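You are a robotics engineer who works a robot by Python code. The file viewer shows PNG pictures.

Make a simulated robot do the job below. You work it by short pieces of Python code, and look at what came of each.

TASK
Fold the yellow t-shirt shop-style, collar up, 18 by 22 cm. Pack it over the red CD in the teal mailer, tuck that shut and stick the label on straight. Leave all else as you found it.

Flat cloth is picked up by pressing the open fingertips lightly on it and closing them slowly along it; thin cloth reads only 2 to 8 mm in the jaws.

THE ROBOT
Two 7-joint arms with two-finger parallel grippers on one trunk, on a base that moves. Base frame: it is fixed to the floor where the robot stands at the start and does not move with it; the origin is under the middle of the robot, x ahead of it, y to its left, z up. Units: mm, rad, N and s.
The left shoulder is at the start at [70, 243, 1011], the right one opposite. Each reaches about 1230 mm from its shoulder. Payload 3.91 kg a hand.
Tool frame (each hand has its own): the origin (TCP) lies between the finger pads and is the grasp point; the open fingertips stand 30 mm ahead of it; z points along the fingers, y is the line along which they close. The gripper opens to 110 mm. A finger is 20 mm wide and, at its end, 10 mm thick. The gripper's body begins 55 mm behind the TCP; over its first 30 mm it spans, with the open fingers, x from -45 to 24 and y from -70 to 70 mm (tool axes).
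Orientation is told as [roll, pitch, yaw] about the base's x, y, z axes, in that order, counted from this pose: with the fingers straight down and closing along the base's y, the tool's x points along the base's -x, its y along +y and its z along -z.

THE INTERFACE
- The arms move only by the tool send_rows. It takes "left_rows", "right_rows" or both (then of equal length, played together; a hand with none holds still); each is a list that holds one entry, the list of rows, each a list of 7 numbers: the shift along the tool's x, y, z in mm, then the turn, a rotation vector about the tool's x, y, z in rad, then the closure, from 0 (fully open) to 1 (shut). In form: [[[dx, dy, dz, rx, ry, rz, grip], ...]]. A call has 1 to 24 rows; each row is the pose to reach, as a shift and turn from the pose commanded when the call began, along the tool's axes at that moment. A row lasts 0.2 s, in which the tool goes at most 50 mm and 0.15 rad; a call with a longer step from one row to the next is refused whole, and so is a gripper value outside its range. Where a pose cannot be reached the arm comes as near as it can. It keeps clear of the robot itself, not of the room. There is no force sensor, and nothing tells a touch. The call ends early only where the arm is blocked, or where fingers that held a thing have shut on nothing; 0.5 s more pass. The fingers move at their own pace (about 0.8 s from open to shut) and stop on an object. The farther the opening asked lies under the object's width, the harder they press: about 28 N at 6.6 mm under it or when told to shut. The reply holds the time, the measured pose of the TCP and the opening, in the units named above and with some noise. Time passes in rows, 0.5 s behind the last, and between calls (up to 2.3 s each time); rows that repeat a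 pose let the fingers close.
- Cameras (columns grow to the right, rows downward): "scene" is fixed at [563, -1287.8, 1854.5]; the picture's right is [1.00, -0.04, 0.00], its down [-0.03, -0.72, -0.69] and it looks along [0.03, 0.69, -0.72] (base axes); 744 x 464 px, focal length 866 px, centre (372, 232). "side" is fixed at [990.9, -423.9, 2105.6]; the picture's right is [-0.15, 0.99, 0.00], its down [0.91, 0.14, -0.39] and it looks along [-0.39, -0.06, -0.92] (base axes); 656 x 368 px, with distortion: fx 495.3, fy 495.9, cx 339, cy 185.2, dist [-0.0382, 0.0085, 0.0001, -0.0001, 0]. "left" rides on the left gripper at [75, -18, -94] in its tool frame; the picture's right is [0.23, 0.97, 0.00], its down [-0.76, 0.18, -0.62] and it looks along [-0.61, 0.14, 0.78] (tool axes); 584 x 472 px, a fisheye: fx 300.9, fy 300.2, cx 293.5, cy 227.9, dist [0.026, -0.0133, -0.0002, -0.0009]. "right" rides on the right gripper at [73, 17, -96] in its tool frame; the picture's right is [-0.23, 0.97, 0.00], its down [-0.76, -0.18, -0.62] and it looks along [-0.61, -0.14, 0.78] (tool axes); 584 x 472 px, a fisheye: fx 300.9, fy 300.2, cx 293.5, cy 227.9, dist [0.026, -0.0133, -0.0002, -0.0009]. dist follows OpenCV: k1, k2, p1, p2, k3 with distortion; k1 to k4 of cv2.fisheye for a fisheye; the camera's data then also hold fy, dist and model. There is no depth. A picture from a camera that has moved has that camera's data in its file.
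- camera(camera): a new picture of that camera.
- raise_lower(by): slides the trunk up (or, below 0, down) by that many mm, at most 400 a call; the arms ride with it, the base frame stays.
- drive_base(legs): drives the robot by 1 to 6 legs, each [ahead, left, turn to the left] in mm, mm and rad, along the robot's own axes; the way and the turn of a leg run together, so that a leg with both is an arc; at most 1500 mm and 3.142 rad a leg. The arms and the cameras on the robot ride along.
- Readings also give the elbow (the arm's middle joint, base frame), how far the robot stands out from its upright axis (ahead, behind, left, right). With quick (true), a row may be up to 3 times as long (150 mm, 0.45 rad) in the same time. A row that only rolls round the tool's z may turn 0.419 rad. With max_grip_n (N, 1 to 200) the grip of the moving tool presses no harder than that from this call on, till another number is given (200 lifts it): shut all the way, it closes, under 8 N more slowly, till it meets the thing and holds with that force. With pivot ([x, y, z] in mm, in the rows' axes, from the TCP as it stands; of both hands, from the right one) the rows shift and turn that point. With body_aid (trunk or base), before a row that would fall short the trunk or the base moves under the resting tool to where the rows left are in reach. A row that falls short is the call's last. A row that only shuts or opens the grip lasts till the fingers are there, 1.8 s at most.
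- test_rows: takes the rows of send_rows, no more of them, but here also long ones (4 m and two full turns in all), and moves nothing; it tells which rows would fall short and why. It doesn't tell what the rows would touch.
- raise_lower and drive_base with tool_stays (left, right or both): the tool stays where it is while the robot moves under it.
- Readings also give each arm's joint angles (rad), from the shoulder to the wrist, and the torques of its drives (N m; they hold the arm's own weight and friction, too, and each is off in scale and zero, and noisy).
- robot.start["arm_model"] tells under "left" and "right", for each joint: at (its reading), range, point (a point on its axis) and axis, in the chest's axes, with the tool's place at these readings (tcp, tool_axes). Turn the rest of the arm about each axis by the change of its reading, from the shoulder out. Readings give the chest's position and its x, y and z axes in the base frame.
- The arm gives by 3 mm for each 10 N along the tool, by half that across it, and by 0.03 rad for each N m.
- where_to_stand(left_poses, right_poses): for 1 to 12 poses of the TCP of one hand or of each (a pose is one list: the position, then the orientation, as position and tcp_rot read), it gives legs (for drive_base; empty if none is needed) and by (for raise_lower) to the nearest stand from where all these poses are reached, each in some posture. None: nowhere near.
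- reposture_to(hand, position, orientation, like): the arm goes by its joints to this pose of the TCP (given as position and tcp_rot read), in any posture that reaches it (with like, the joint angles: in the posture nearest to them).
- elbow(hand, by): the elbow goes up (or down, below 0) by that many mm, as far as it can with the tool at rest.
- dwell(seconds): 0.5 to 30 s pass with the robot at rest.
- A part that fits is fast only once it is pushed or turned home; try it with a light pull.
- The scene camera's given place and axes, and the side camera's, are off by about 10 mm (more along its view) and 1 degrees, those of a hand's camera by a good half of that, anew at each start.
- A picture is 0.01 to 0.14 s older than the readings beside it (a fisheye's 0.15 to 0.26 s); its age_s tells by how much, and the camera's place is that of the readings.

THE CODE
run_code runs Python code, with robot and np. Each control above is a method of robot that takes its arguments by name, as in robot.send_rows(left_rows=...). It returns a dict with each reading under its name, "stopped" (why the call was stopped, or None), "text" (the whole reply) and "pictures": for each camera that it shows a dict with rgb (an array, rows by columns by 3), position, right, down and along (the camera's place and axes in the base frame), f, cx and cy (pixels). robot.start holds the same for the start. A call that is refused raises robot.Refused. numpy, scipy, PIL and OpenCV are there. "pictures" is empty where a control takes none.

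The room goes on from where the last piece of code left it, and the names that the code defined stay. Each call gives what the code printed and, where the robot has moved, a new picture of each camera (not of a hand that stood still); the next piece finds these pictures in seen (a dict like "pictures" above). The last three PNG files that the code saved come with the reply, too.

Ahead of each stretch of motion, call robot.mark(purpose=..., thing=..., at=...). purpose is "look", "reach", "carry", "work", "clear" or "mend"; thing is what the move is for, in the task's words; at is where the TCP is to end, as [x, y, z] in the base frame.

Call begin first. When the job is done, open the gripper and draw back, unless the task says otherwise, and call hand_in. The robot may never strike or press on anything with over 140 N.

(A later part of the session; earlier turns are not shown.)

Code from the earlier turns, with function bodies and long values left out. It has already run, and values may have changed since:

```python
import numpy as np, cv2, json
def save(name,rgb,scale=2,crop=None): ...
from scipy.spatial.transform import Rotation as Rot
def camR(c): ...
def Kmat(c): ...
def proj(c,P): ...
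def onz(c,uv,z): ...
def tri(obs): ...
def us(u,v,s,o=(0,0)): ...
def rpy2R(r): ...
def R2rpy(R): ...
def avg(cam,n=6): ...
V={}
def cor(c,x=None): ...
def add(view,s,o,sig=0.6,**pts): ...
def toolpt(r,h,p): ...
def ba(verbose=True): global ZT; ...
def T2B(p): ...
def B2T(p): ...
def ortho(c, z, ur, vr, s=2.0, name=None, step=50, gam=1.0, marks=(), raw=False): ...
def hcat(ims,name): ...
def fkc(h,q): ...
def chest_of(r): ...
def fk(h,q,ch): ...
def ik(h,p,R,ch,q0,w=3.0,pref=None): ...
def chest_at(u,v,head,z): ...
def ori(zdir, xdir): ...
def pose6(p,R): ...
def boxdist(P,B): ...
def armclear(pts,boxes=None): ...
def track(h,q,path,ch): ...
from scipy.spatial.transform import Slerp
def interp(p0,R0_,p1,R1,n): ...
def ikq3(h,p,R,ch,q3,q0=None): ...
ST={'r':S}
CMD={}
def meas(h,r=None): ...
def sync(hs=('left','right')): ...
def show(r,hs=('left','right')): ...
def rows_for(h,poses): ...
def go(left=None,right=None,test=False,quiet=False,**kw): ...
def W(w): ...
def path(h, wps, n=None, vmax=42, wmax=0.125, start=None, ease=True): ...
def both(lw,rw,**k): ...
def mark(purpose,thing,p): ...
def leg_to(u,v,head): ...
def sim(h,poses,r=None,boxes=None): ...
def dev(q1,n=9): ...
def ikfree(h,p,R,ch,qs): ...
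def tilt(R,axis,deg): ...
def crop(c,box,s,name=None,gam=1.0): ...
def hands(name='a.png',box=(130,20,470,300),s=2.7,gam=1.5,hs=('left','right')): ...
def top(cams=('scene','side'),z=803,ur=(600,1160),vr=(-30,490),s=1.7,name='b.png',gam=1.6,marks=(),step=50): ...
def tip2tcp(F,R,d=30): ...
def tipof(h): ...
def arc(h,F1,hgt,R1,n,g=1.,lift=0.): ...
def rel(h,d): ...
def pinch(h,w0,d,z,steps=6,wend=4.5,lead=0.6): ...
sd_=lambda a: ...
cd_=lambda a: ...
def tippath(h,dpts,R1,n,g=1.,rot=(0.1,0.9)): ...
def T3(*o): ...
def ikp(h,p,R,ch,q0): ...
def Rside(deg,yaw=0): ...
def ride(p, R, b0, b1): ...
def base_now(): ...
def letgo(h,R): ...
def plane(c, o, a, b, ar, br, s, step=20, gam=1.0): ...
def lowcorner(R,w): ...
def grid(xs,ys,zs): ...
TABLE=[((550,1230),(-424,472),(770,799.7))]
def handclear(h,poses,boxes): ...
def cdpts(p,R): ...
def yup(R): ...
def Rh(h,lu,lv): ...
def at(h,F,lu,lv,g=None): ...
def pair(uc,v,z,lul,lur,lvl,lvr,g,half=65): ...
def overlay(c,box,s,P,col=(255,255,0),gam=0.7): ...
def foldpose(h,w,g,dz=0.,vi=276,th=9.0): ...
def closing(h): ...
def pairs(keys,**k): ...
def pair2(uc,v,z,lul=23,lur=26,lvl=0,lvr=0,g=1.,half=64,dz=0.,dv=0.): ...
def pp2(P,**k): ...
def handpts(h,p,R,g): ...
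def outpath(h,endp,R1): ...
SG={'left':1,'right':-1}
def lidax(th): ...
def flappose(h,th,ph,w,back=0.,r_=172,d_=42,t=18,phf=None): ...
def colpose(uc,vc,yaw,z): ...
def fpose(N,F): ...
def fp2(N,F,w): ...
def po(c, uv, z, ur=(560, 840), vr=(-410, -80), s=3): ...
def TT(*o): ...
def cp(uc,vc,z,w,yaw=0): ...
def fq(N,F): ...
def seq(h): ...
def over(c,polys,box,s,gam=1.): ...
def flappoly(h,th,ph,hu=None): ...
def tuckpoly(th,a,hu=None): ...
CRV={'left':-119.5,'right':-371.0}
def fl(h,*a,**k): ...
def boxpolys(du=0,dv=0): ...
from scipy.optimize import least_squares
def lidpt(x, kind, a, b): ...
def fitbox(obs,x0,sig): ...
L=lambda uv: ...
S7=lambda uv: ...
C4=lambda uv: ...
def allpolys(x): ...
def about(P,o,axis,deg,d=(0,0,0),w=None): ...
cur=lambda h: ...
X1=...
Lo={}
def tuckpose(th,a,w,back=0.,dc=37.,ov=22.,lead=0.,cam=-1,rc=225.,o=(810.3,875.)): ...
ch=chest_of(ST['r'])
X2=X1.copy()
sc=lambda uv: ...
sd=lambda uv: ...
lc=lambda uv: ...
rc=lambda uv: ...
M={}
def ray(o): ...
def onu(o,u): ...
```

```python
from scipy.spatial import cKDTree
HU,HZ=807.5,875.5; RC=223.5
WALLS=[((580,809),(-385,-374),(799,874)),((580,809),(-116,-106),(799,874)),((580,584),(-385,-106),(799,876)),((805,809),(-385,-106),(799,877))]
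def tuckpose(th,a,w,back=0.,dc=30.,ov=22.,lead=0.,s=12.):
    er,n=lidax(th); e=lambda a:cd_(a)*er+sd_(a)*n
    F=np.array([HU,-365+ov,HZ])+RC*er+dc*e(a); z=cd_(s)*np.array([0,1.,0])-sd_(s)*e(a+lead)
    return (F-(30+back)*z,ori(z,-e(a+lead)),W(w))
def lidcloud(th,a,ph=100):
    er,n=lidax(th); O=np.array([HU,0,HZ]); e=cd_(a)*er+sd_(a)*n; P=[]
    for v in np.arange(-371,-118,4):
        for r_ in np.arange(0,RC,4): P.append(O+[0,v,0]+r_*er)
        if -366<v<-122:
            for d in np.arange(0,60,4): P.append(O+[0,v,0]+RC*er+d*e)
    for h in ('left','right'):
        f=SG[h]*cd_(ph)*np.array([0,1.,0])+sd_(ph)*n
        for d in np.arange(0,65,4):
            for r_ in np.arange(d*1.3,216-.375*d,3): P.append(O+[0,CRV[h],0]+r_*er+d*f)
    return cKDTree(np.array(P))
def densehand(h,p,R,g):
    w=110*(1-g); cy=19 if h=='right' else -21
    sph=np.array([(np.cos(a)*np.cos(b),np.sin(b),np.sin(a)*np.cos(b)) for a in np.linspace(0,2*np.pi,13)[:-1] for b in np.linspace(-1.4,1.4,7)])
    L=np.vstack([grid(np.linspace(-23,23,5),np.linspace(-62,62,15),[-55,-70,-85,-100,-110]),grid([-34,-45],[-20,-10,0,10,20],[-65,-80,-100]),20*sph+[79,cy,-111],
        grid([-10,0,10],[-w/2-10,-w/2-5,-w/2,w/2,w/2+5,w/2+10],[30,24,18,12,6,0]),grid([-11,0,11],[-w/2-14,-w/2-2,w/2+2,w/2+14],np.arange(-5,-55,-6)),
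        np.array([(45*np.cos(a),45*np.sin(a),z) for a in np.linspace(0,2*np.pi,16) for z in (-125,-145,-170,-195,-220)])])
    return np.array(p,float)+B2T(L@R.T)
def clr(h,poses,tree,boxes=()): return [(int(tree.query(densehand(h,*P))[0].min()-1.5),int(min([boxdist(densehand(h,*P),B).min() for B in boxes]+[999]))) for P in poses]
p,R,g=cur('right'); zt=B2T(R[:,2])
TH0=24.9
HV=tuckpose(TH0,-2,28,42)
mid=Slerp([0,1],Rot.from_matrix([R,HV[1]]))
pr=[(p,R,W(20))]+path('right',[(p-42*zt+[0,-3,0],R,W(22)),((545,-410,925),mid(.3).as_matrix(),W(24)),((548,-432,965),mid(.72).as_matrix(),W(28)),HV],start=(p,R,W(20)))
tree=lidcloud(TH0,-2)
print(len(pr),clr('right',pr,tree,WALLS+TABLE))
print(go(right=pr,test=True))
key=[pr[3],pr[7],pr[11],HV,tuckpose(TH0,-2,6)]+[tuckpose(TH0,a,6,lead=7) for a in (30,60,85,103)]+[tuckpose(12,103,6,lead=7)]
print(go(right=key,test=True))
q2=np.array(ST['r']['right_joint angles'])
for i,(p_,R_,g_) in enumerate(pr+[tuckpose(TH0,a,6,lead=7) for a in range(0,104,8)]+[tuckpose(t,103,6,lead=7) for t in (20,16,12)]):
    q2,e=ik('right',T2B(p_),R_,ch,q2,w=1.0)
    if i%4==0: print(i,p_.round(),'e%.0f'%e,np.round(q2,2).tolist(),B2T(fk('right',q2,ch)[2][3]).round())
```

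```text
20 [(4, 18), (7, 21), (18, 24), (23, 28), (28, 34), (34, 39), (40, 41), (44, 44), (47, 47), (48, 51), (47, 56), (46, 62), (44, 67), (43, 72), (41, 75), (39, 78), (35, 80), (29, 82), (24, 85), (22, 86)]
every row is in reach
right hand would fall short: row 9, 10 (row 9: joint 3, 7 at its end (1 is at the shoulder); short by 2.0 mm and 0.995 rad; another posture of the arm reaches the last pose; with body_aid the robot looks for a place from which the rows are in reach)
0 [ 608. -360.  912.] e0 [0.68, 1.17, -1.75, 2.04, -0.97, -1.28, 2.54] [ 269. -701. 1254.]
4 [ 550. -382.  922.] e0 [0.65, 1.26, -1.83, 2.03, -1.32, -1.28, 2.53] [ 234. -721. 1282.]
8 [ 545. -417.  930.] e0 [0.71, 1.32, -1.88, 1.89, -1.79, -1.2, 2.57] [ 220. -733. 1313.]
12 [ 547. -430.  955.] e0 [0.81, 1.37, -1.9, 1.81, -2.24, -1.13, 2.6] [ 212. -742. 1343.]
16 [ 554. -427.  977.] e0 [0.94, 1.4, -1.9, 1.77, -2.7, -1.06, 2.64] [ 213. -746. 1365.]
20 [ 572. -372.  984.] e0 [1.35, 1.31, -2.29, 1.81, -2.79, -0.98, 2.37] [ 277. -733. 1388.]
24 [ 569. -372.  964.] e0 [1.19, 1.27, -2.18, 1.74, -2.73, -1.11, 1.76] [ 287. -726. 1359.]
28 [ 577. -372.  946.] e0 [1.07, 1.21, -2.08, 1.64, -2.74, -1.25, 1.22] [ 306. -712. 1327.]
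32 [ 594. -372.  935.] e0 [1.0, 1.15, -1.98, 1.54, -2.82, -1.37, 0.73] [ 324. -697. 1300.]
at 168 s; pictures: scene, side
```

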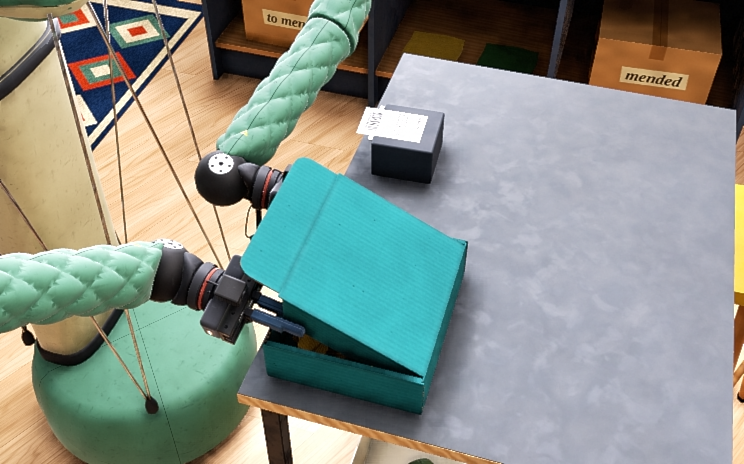

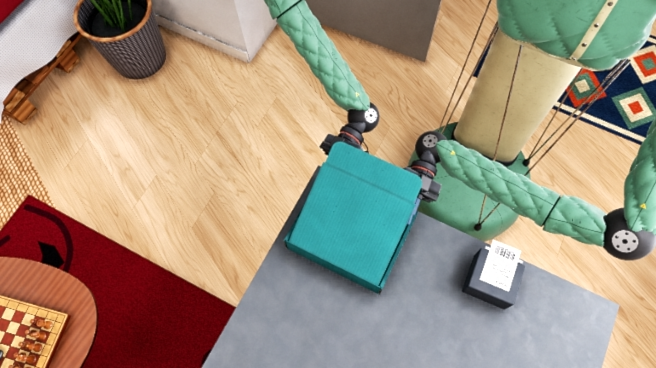

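```python
def testlong(h,poses):
    rows=rows_for(h,poses); prev=np.zeros(3)
    for r_ in rows:
        v=np.array(r_[3:6]); a=np.linalg.norm(v)
        if a>1e-6:
            v2=v*(a-2*np.pi)/a
            if np.linalg.norm(v2-prev)<np.linalg.norm(v-prev): v=v2
        r_[3:6]=[float(x) for x in v]; prev=v
    print([round(float(np.linalg.norm(r_[3:6])),2) for r_ in rows])
    return robot.test_rows(**{h+'_rows':[rows]})['text']
key=[pr[3],pr[7],pr[11],pr[15],HV,tuckpose(TH0,-2,6)]+[tuckpose(TH0,a,6,lead=7) for a in (15,30,45,60,75,90,103)]+[tuckpose(t,103,6,lead=7) for t in (18,12)]+[tuckpose(12,103,12,lead=7,back=40)]
print(testlong('right',key))
```

```text
[0.19, 0.68, 1.17, 1.66, 2.08, 2.08, 2.29, 2.44, 2.6, 2.77, 2.94, 3.11, 3.25, 3.33, 3.4, 3.4]
every row is in reach
at 168 s; pictures: scene, side
```

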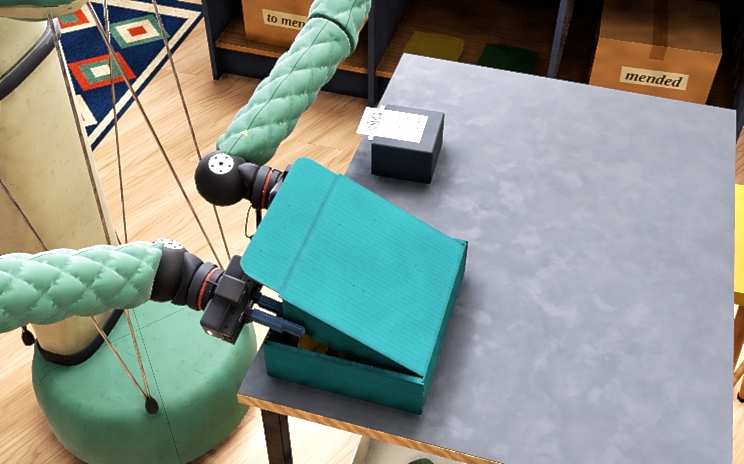

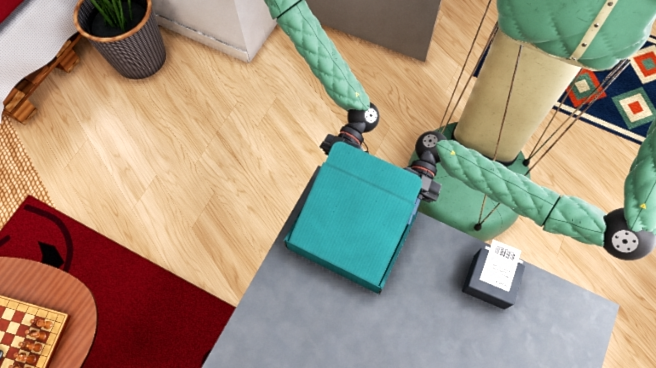

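```python
er,n=lidax(TH0)
Lp=about(cur('left'),CMD['left'][0]+15*B2T(CMD['left'][1][:,2]),er*SG['left'],-4,w=1.5)
mark('work','teal mailer',Lp[0])
r=go(left=[Lp,Lp,Lp],right=[cur('right'),cur('right'),pr[0]])
V['scene1']=V['scene']
for c in ['scene','left','right']: V[c],_=avg(c,5)
hcat([crop(V['scene1'],(190,140,400,400),4),crop(V['scene'],(190,140,400,400),4)],'a.png')
hcat([crop(V['left'],(150,40,450,300),3,gam=.55),crop(V['right'],(150,40,450,300),3,gam=.55)],'c.png')
```

```text
left p [ 610.8 -128.6  912.9] d [0.8 0.1 0.3] da 0.8 w 2.3 q [0.81, 0.2, -1.88, 1.77, -0.66, -1.81, 2.11] elb [ 494.  341. 1072.] clr 318 tq [27.37, -4.23, 15.67, 8.41, -1.17, 0.0, 0.41]
right p [ 606.8 -360.2  912.7] d [-1.5 -0.1  0.2] da 0.2 w 20.0 q [0.68, 1.17, -1.75, 2.05, -0.98, -1.3, 2.53] elb [ 262. -699. 1256.] clr 343 tq [14.4, 21.39, 15.52, 7.33, -1.37, -1.09, 0.21]
t 168.6
at 169 s; pictures: scene, right, left, side, a.png, c.png
```

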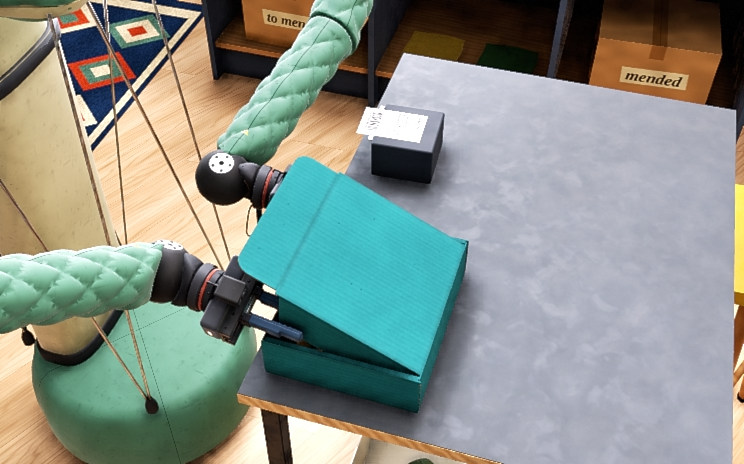

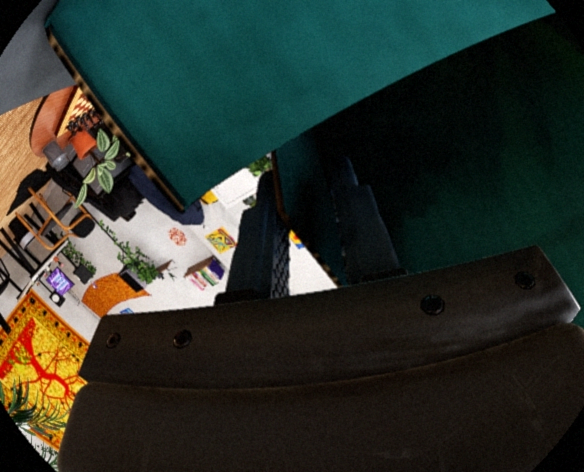

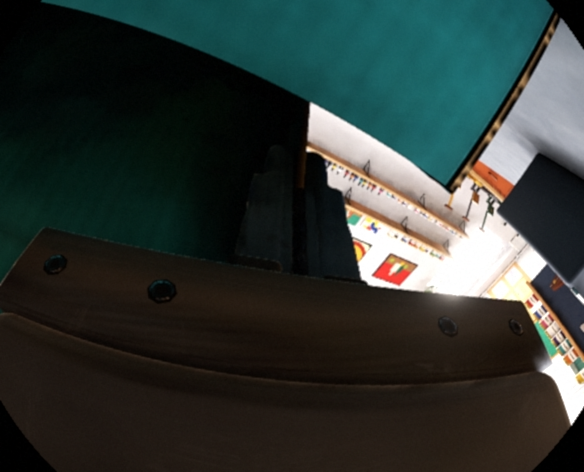

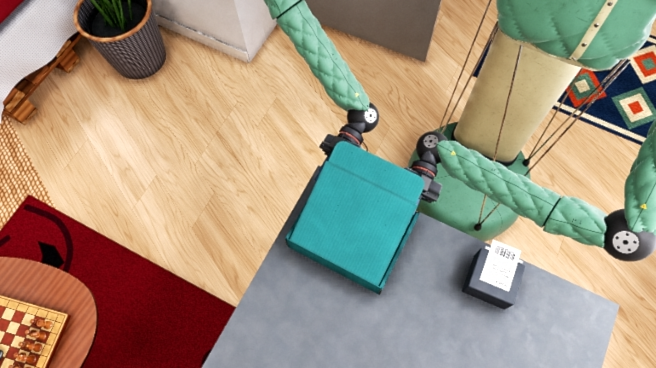

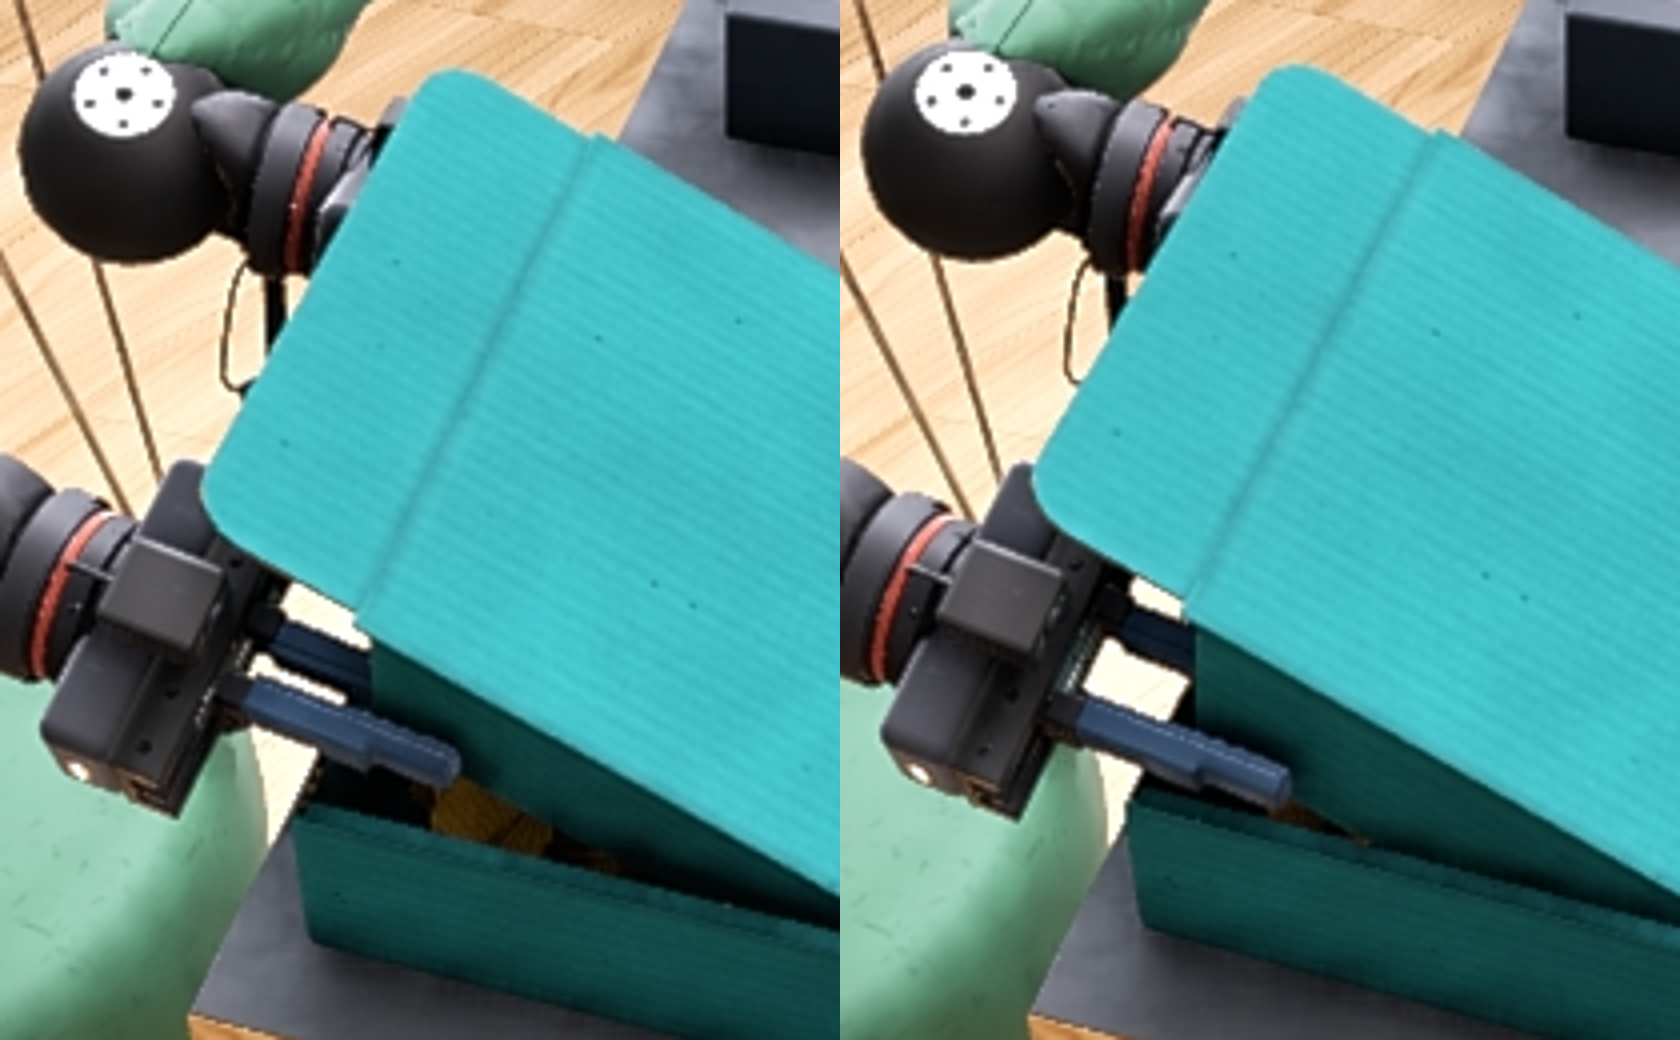

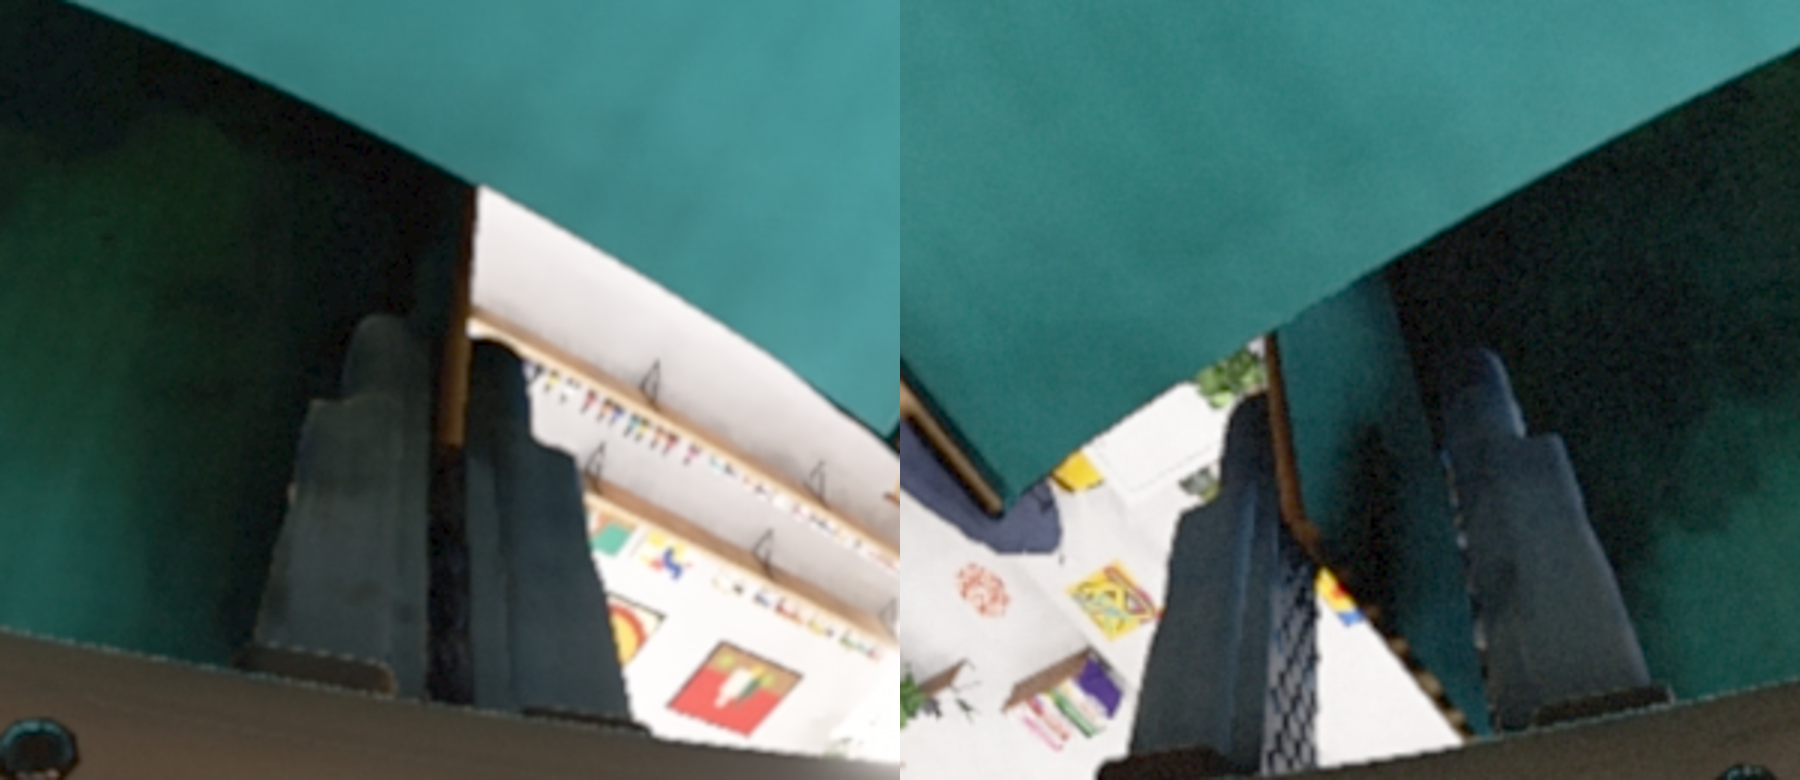

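```python
mark('reach','teal mailer',HV[0])
r=go(right=pr[1:])
for c in ['scene','left','right','side']: V[c],_=avg(c,8)
crop(V['scene'],(225,140,485,425),5,'a.png')
crop(V['side'],(275,130,435,300),8,'b.png')
hcat([crop(V['left'],(100,0,584,260),1.8,gam=.6),crop(V['right'],(0,0,584,330),1.8,gam=.8)],'c.png')
```

```text
right p [ 563.4 -413.7  989.7] d [-1.3 -0.2 -0.2] da 0.1 w 26.0 q [1.45, 1.37, -2.37, 1.8, -2.87, -1.02, 2.58] elb [ 245. -740. 1407.] clr 278 tq [15.57, 5.06, 16.33, 1.5, 0.15, -1.52, 0.19]
t 173.3
at 173 s; pictures: scene, right, side, a.png, b.png, c.png
```

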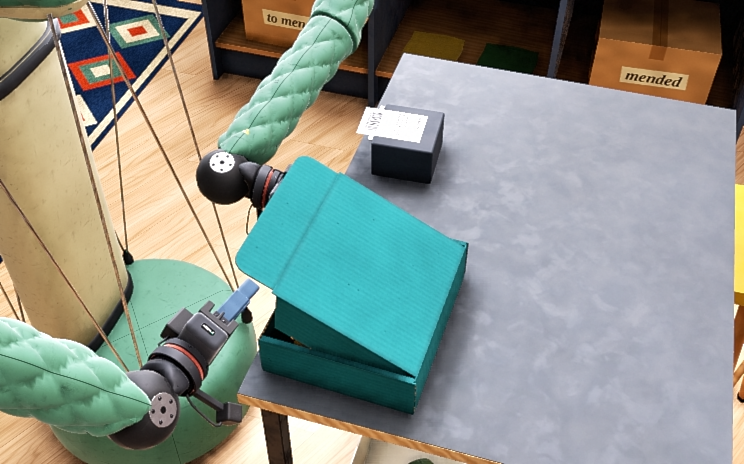

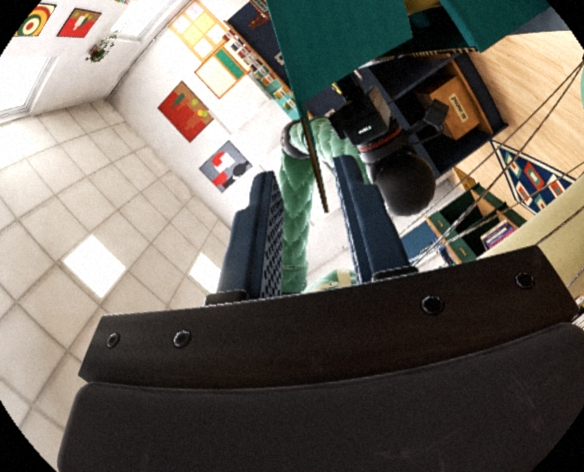

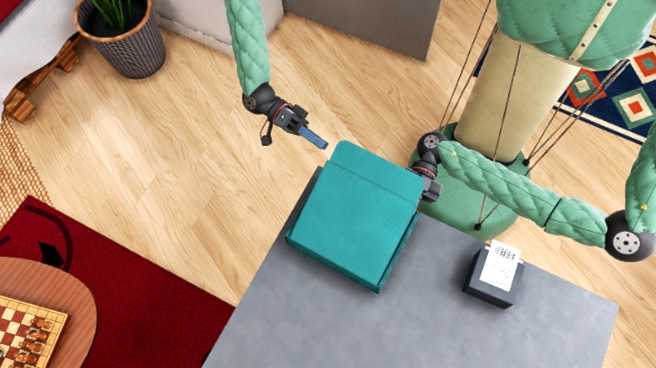

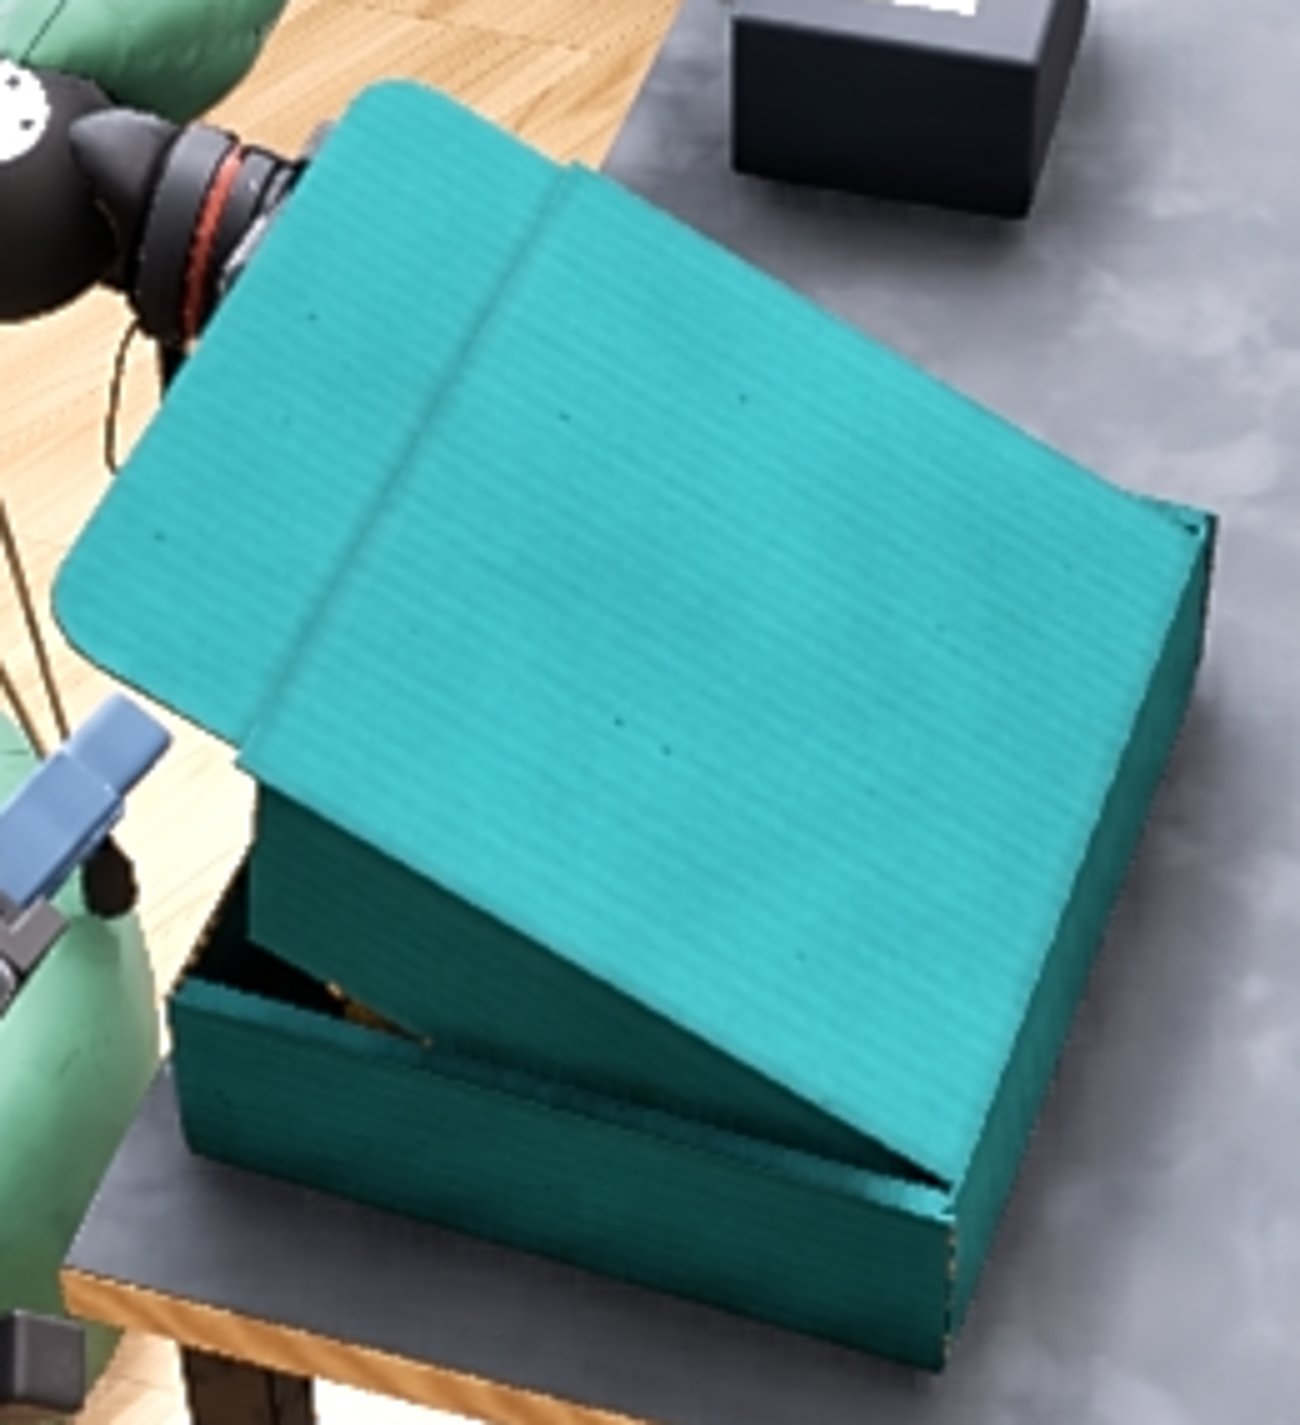

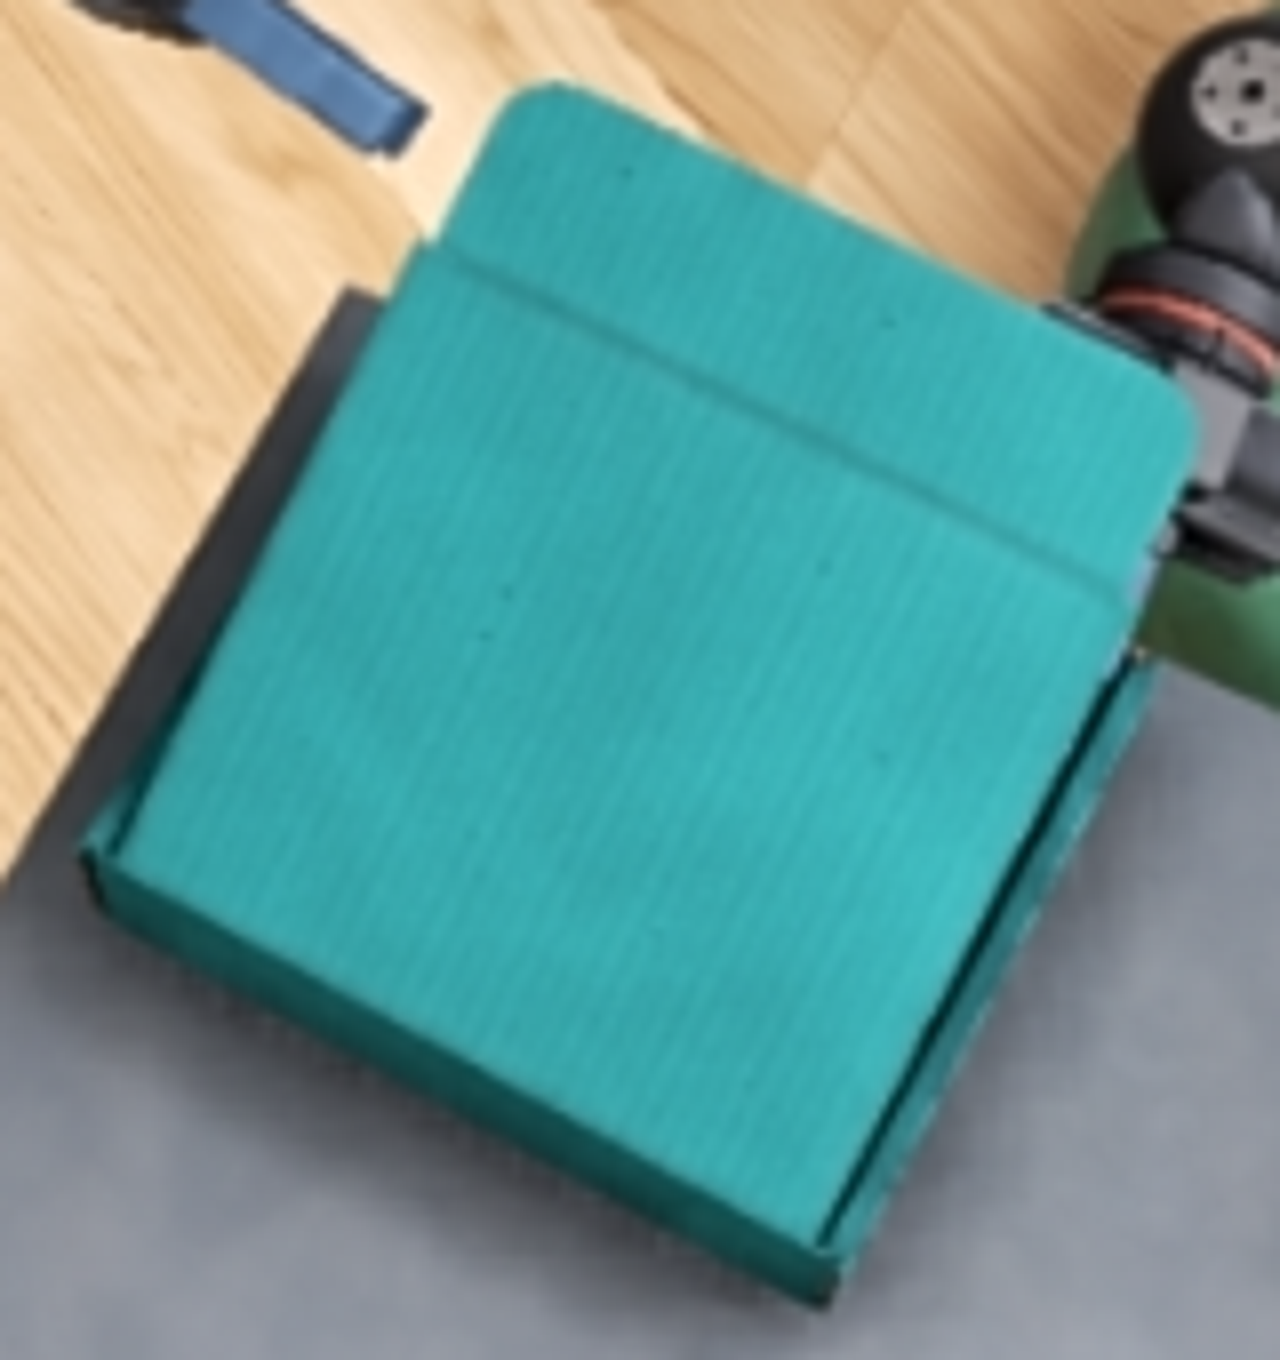

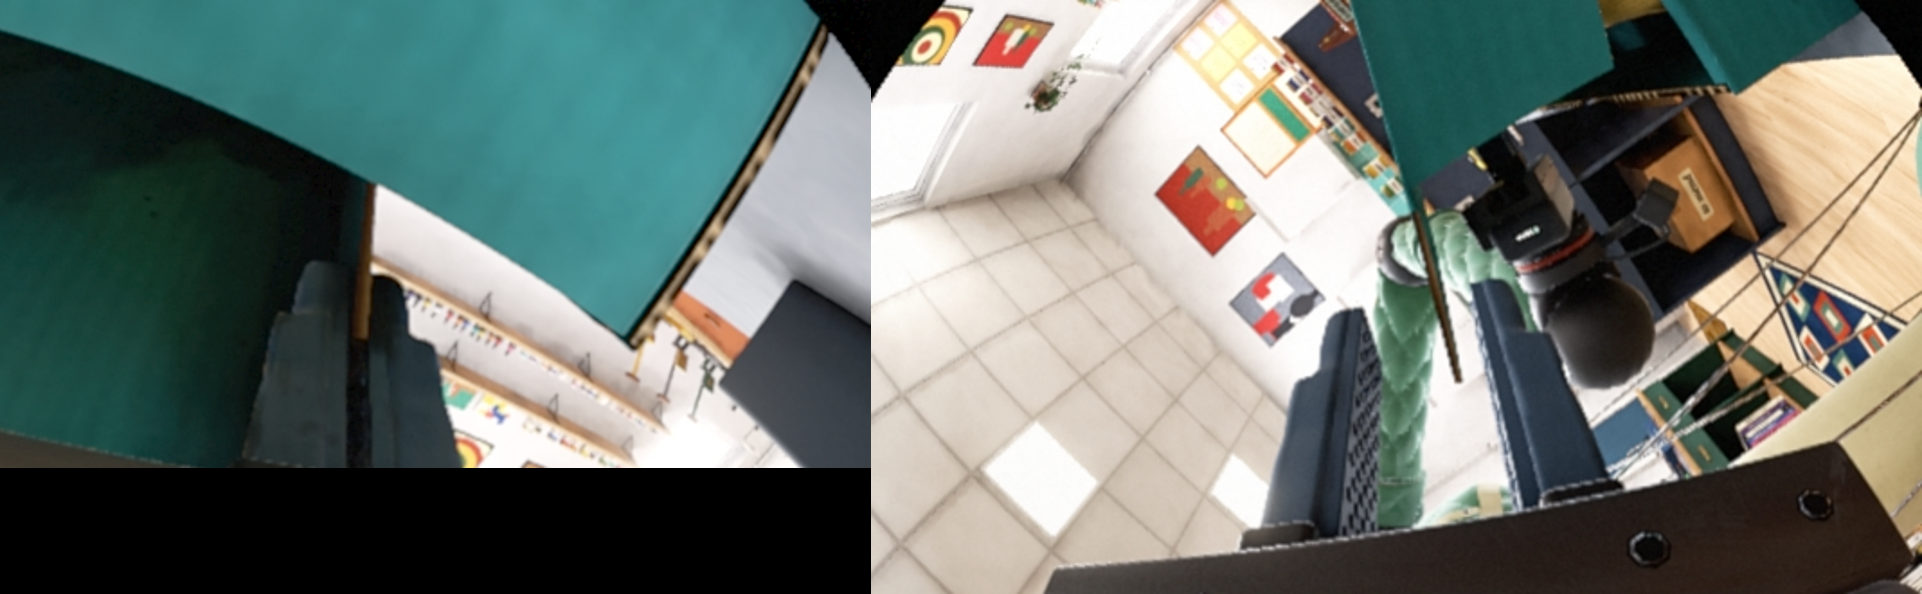

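```python
lc=lambda uv:('left',us(*uv,1.8,(100,0))); rc=lambda uv:('right',us(uv[0]-871,uv[1],1.8,(0,0)))
M0=M; M={}
M['lidR']=TT(sc((237,765)),sd((422,238)));M['lidL']=TT(sc((575,160)),sd((1137,605)))
M['hinR']=TT(sc((958,1188)),sd((118,858)));M['hinL']=TT(sc((1205,532)),sd((828,1250)))
M['spot1']=TT(sc((159,537)),sd((627,173)));M['spot2']=TT(sc((312,317)),sd((890,324)));M['spot3']=TT(sc((619,722)),sd((507,592)));M['spot4']=TT(sc((667,750)),sd((485,636)));M['spot5']=TT(sc((564,416)),sd((827,567)));M['spot6']=TT(sc((743,399)),sd((882,759)))
M['frontTopR']=TT(sc((168,1000)),rc((1735,95)));M['frontTopL']=TT(lc((637,345)),sd((1142,652)))
M['flapC']=TT(sc((250,940)),rc((1615,68)));M['flapT']=TT(sc((260,784)),rc((1420,186)))
M['backBotR']=TT(sc((942,1372)),sd((110,915)));M['backTopR']=TT(sc((957,1216)),sd((82,845)));M['backTopL']=TT(sc((1219,515)),sd((848,1275)))
for k in M: print(k,M[k], (M[k][0]-M0[k][0]).round(1) if k in M0 else '')
crop(V['right'],(250,0,520,230),6,'a.png',gam=.6)
```

```text
Traceback (most recent call last):
  File "code103", line 3, in <module>
    M['lidR']=TT(sc((237,765)),sd((422,238)));M['lidL']=TT(sc((575,160)),sd((1137,605)))
              ~~^^^^^^^^^^^^^^^^^^^^^^^^^^^^^
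  File "code80", line 5, in TT
    P,e=tri([(cor(V[c]),uv) for c,uv in o]); return B2T(P).round(1),e
        ~~~^^^^^^^^^^^^^^^^^^^^^^^^^^^^^^^^
  File "code2", line 33, in tri
    o,d=ray(c,uv);M=np.eye(3)-np.outer(d,d);A+=M;b+=M@o;rs.append((M,o))
        ~~~^^^^^^
TypeError: ray() takes 1 positional argument but 2 were given
at 173 s; pictures: none, as the robot has not moved
```

```python
import linecache
src=''.join(linecache.getlines('code2')); i=src.index('def ray'); j=src.index('\ndef ',i+5); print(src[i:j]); exec(src[i:j])
M={}
M['lidR']=TT(sc((237,765)),sd((422,238)));M['lidL']=TT(sc((575,160)),sd((1137,605)))
M['hinR']=TT(sc((958,1188)),sd((118,858)));M['hinL']=TT(sc((1205,532)),sd((828,1250)))
M['spot1']=TT(sc((159,537)),sd((627,173)));M['spot2']=TT(sc((312,317)),sd((890,324)));M['spot3']=TT(sc((619,722)),sd((507,592)));M['spot4']=TT(sc((667,750)),sd((485,636)));M['spot5']=TT(sc((564,416)),sd((827,567)));M['spot6']=TT(sc((743,399)),sd((882,759)))
M['frontTopR']=TT(sc((168,1000)),rc((1735,95)));M['frontTopL']=TT(lc((637,345)),sd((1142,652)))
M['flapC']=TT(sc((250,940)),rc((1615,68)));M['flapT']=TT(sc((260,784)),rc((1420,186)))
M['backBotR']=TT(sc((942,1372)),sd((110,915)));M['backTopR']=TT(sc((957,1216)),sd((82,845)));M['backTopL']=TT(sc((1219,515)),sd((848,1275)))
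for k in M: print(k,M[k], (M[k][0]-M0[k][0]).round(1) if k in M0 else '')
crop(V['right'],(250,0,520,230),6,'a.png',gam=.6)
```

```text
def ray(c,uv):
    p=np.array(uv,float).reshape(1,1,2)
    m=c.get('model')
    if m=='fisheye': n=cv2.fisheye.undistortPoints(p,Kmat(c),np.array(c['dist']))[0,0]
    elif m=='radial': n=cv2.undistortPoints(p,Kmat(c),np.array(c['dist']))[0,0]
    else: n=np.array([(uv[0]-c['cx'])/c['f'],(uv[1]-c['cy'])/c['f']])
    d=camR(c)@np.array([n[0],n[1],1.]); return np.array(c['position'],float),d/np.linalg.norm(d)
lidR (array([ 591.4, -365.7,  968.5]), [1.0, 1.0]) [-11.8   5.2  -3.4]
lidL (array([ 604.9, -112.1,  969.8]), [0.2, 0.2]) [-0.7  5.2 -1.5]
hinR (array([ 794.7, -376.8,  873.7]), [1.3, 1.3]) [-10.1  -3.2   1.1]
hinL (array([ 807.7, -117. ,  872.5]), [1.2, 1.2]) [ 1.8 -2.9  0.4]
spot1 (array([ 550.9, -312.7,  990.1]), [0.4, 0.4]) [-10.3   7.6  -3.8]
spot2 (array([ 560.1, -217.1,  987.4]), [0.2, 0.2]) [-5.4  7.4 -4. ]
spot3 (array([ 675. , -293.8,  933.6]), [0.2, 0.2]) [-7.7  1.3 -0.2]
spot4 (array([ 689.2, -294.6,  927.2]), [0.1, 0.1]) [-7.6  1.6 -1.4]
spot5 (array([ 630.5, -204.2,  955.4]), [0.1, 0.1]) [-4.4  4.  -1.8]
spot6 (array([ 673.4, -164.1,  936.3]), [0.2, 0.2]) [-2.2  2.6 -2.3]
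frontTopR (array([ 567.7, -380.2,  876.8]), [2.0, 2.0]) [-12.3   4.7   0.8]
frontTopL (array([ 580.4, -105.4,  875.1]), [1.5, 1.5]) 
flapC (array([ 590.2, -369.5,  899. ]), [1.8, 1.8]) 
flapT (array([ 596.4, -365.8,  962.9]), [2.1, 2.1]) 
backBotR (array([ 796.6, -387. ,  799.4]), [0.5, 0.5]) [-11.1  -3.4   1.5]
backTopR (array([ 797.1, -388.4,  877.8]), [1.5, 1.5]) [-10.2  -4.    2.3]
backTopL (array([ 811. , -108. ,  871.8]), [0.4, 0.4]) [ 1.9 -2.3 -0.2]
at 173 s; pictures: a.png
```

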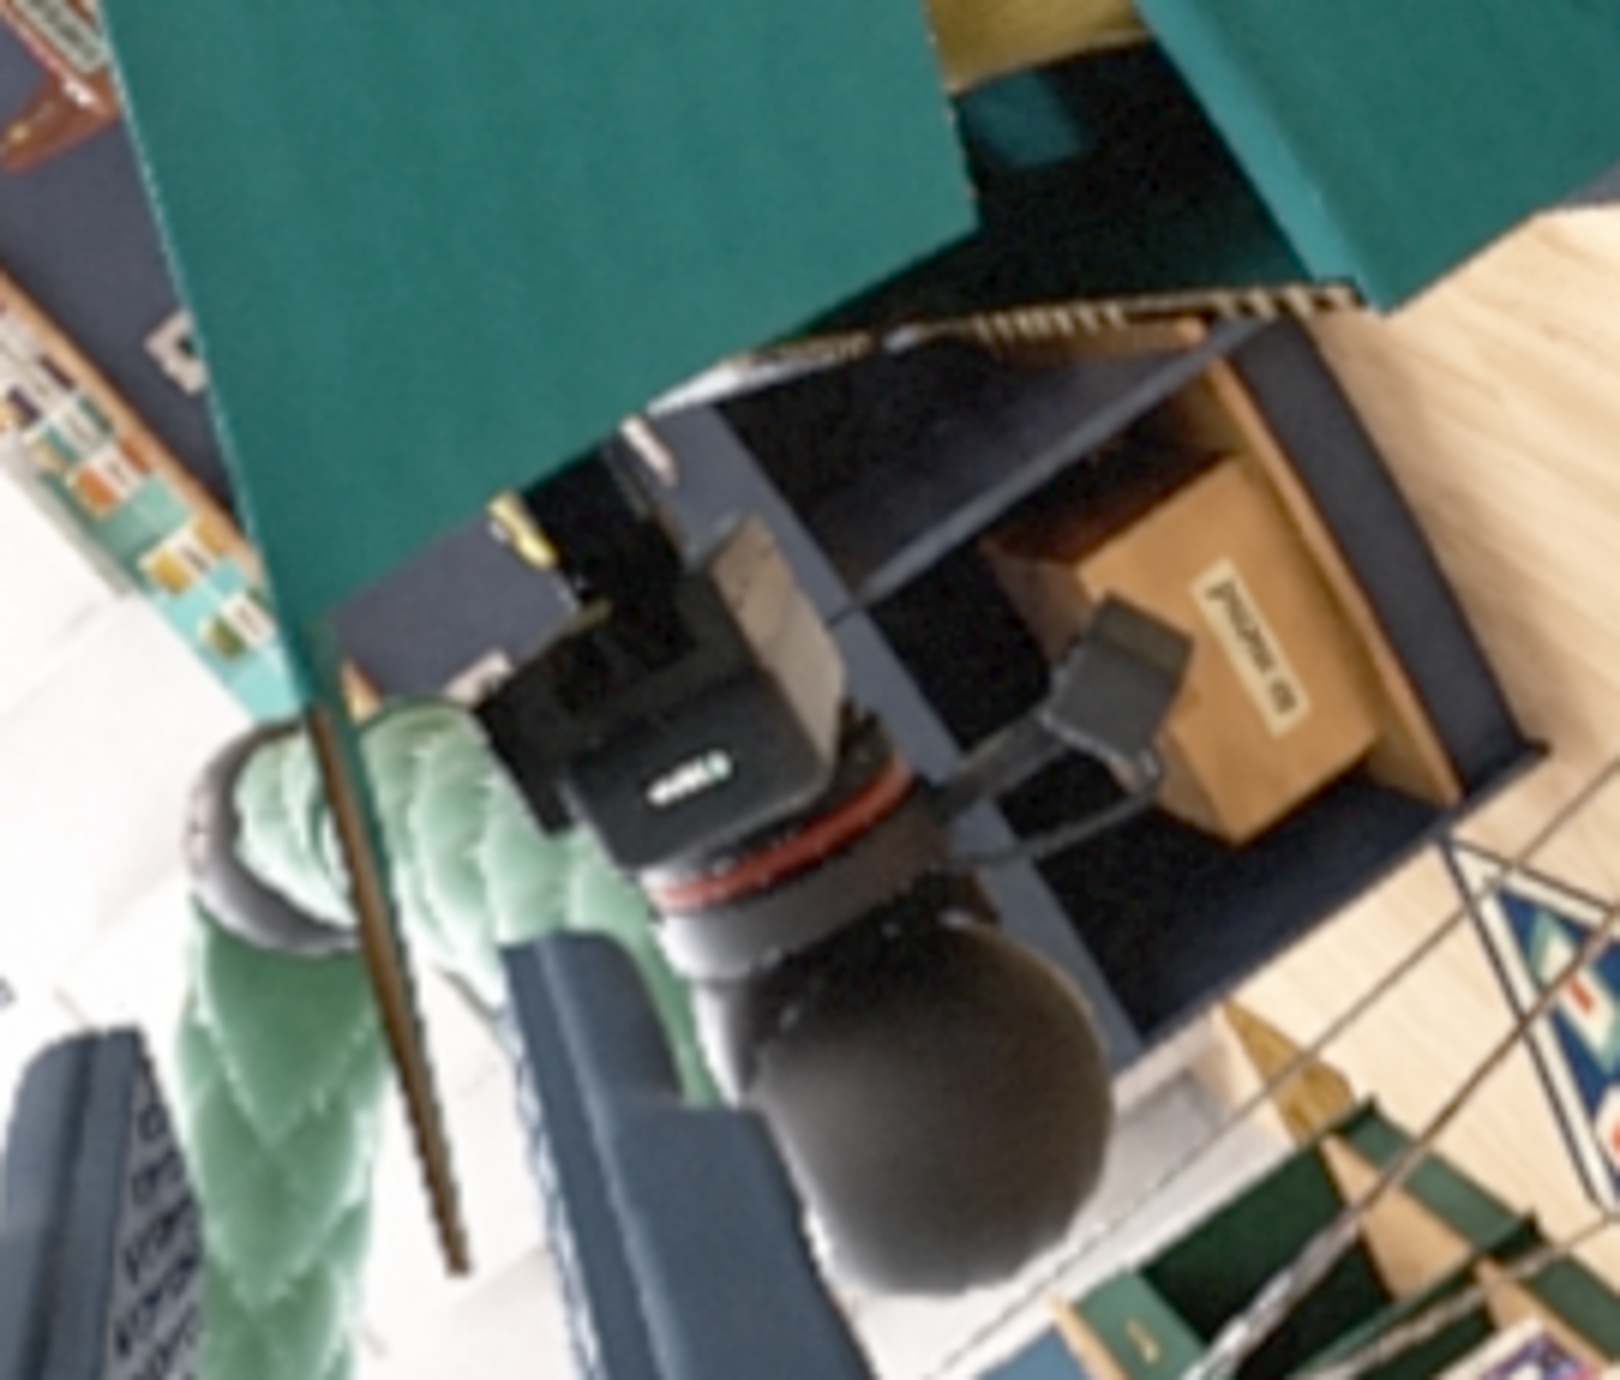

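```python
BXP={'yaw':-2.5,'c':np.array([714,-140,0.]),'d':np.array([-1,-.5,0.])}
def BX(p): return Rot.from_euler('z',BXP['yaw'],degrees=True).apply(np.array(p,float)-BXP['c'])+BXP['c']+BXP['d']
def BXi(p): return Rot.from_euler('z',-BXP['yaw'],degrees=True).apply(np.array(p,float)-BXP['c']-BXP['d'])+BXP['c']
def BXpose(P): return (BX(P[0]),tilt(P[1],[0,0,1],BXP['yaw']),P[2])
RC=224.3; TH0=24.3
def polys(th,a,pL=86,pR=86,L=58.):
    er,n=lidax(th); O=np.array([HU,0,HZ]); e=cd_(a)*er+sd_(a)*n; o=[]
    o.append([O+[0,v,0]+RC*er+d*e for v,d in ((-123,0),(-123,L-18),(-128,L-5),(-141,L),(-347,L),(-360,L-5),(-365,L-18),(-365,0),(-123,0))])
    o.append([O+[0,v,0]+r_*er for v,r_ in ((-118,0),(-118,RC),(-371,RC),(-371,0),(-118,0))])
    for h,ph in (('left',pL),('right',pR)):
        f=SG[h]*cd_(ph)*np.array([0,1.,0])+sd_(ph)*n
        o.append([O+[0,CRV[h],0]+r_*er+d*f for r_,d in ((5,15),(50,47),(95,64),(198,64),(219.5,0))])
    o.append([(580,-385,800),(580,-385,876),(580,-106,876),(580,-106,800)]); o.append([(583,-385,876),(583,-106,876)])
    o.append([(580,-385,874),(809,-385,874),(809,-385,800),(580,-385,800)]); o.append([(583,-374,874),(806,-374,874)])
    return [BX(np.array(P,float)) for P in o]
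PL=polys(TH0,-1,107)
over('right',PL,(230,0,520,250),5,gam=.6).save('a.png')
hcat([over('side',PL,(270,130,430,300),5.5),over('scene',PL,(230,140,500,420),3.4)],'b.png')
```

```text
at 173 s; pictures: a.png, b.png
```

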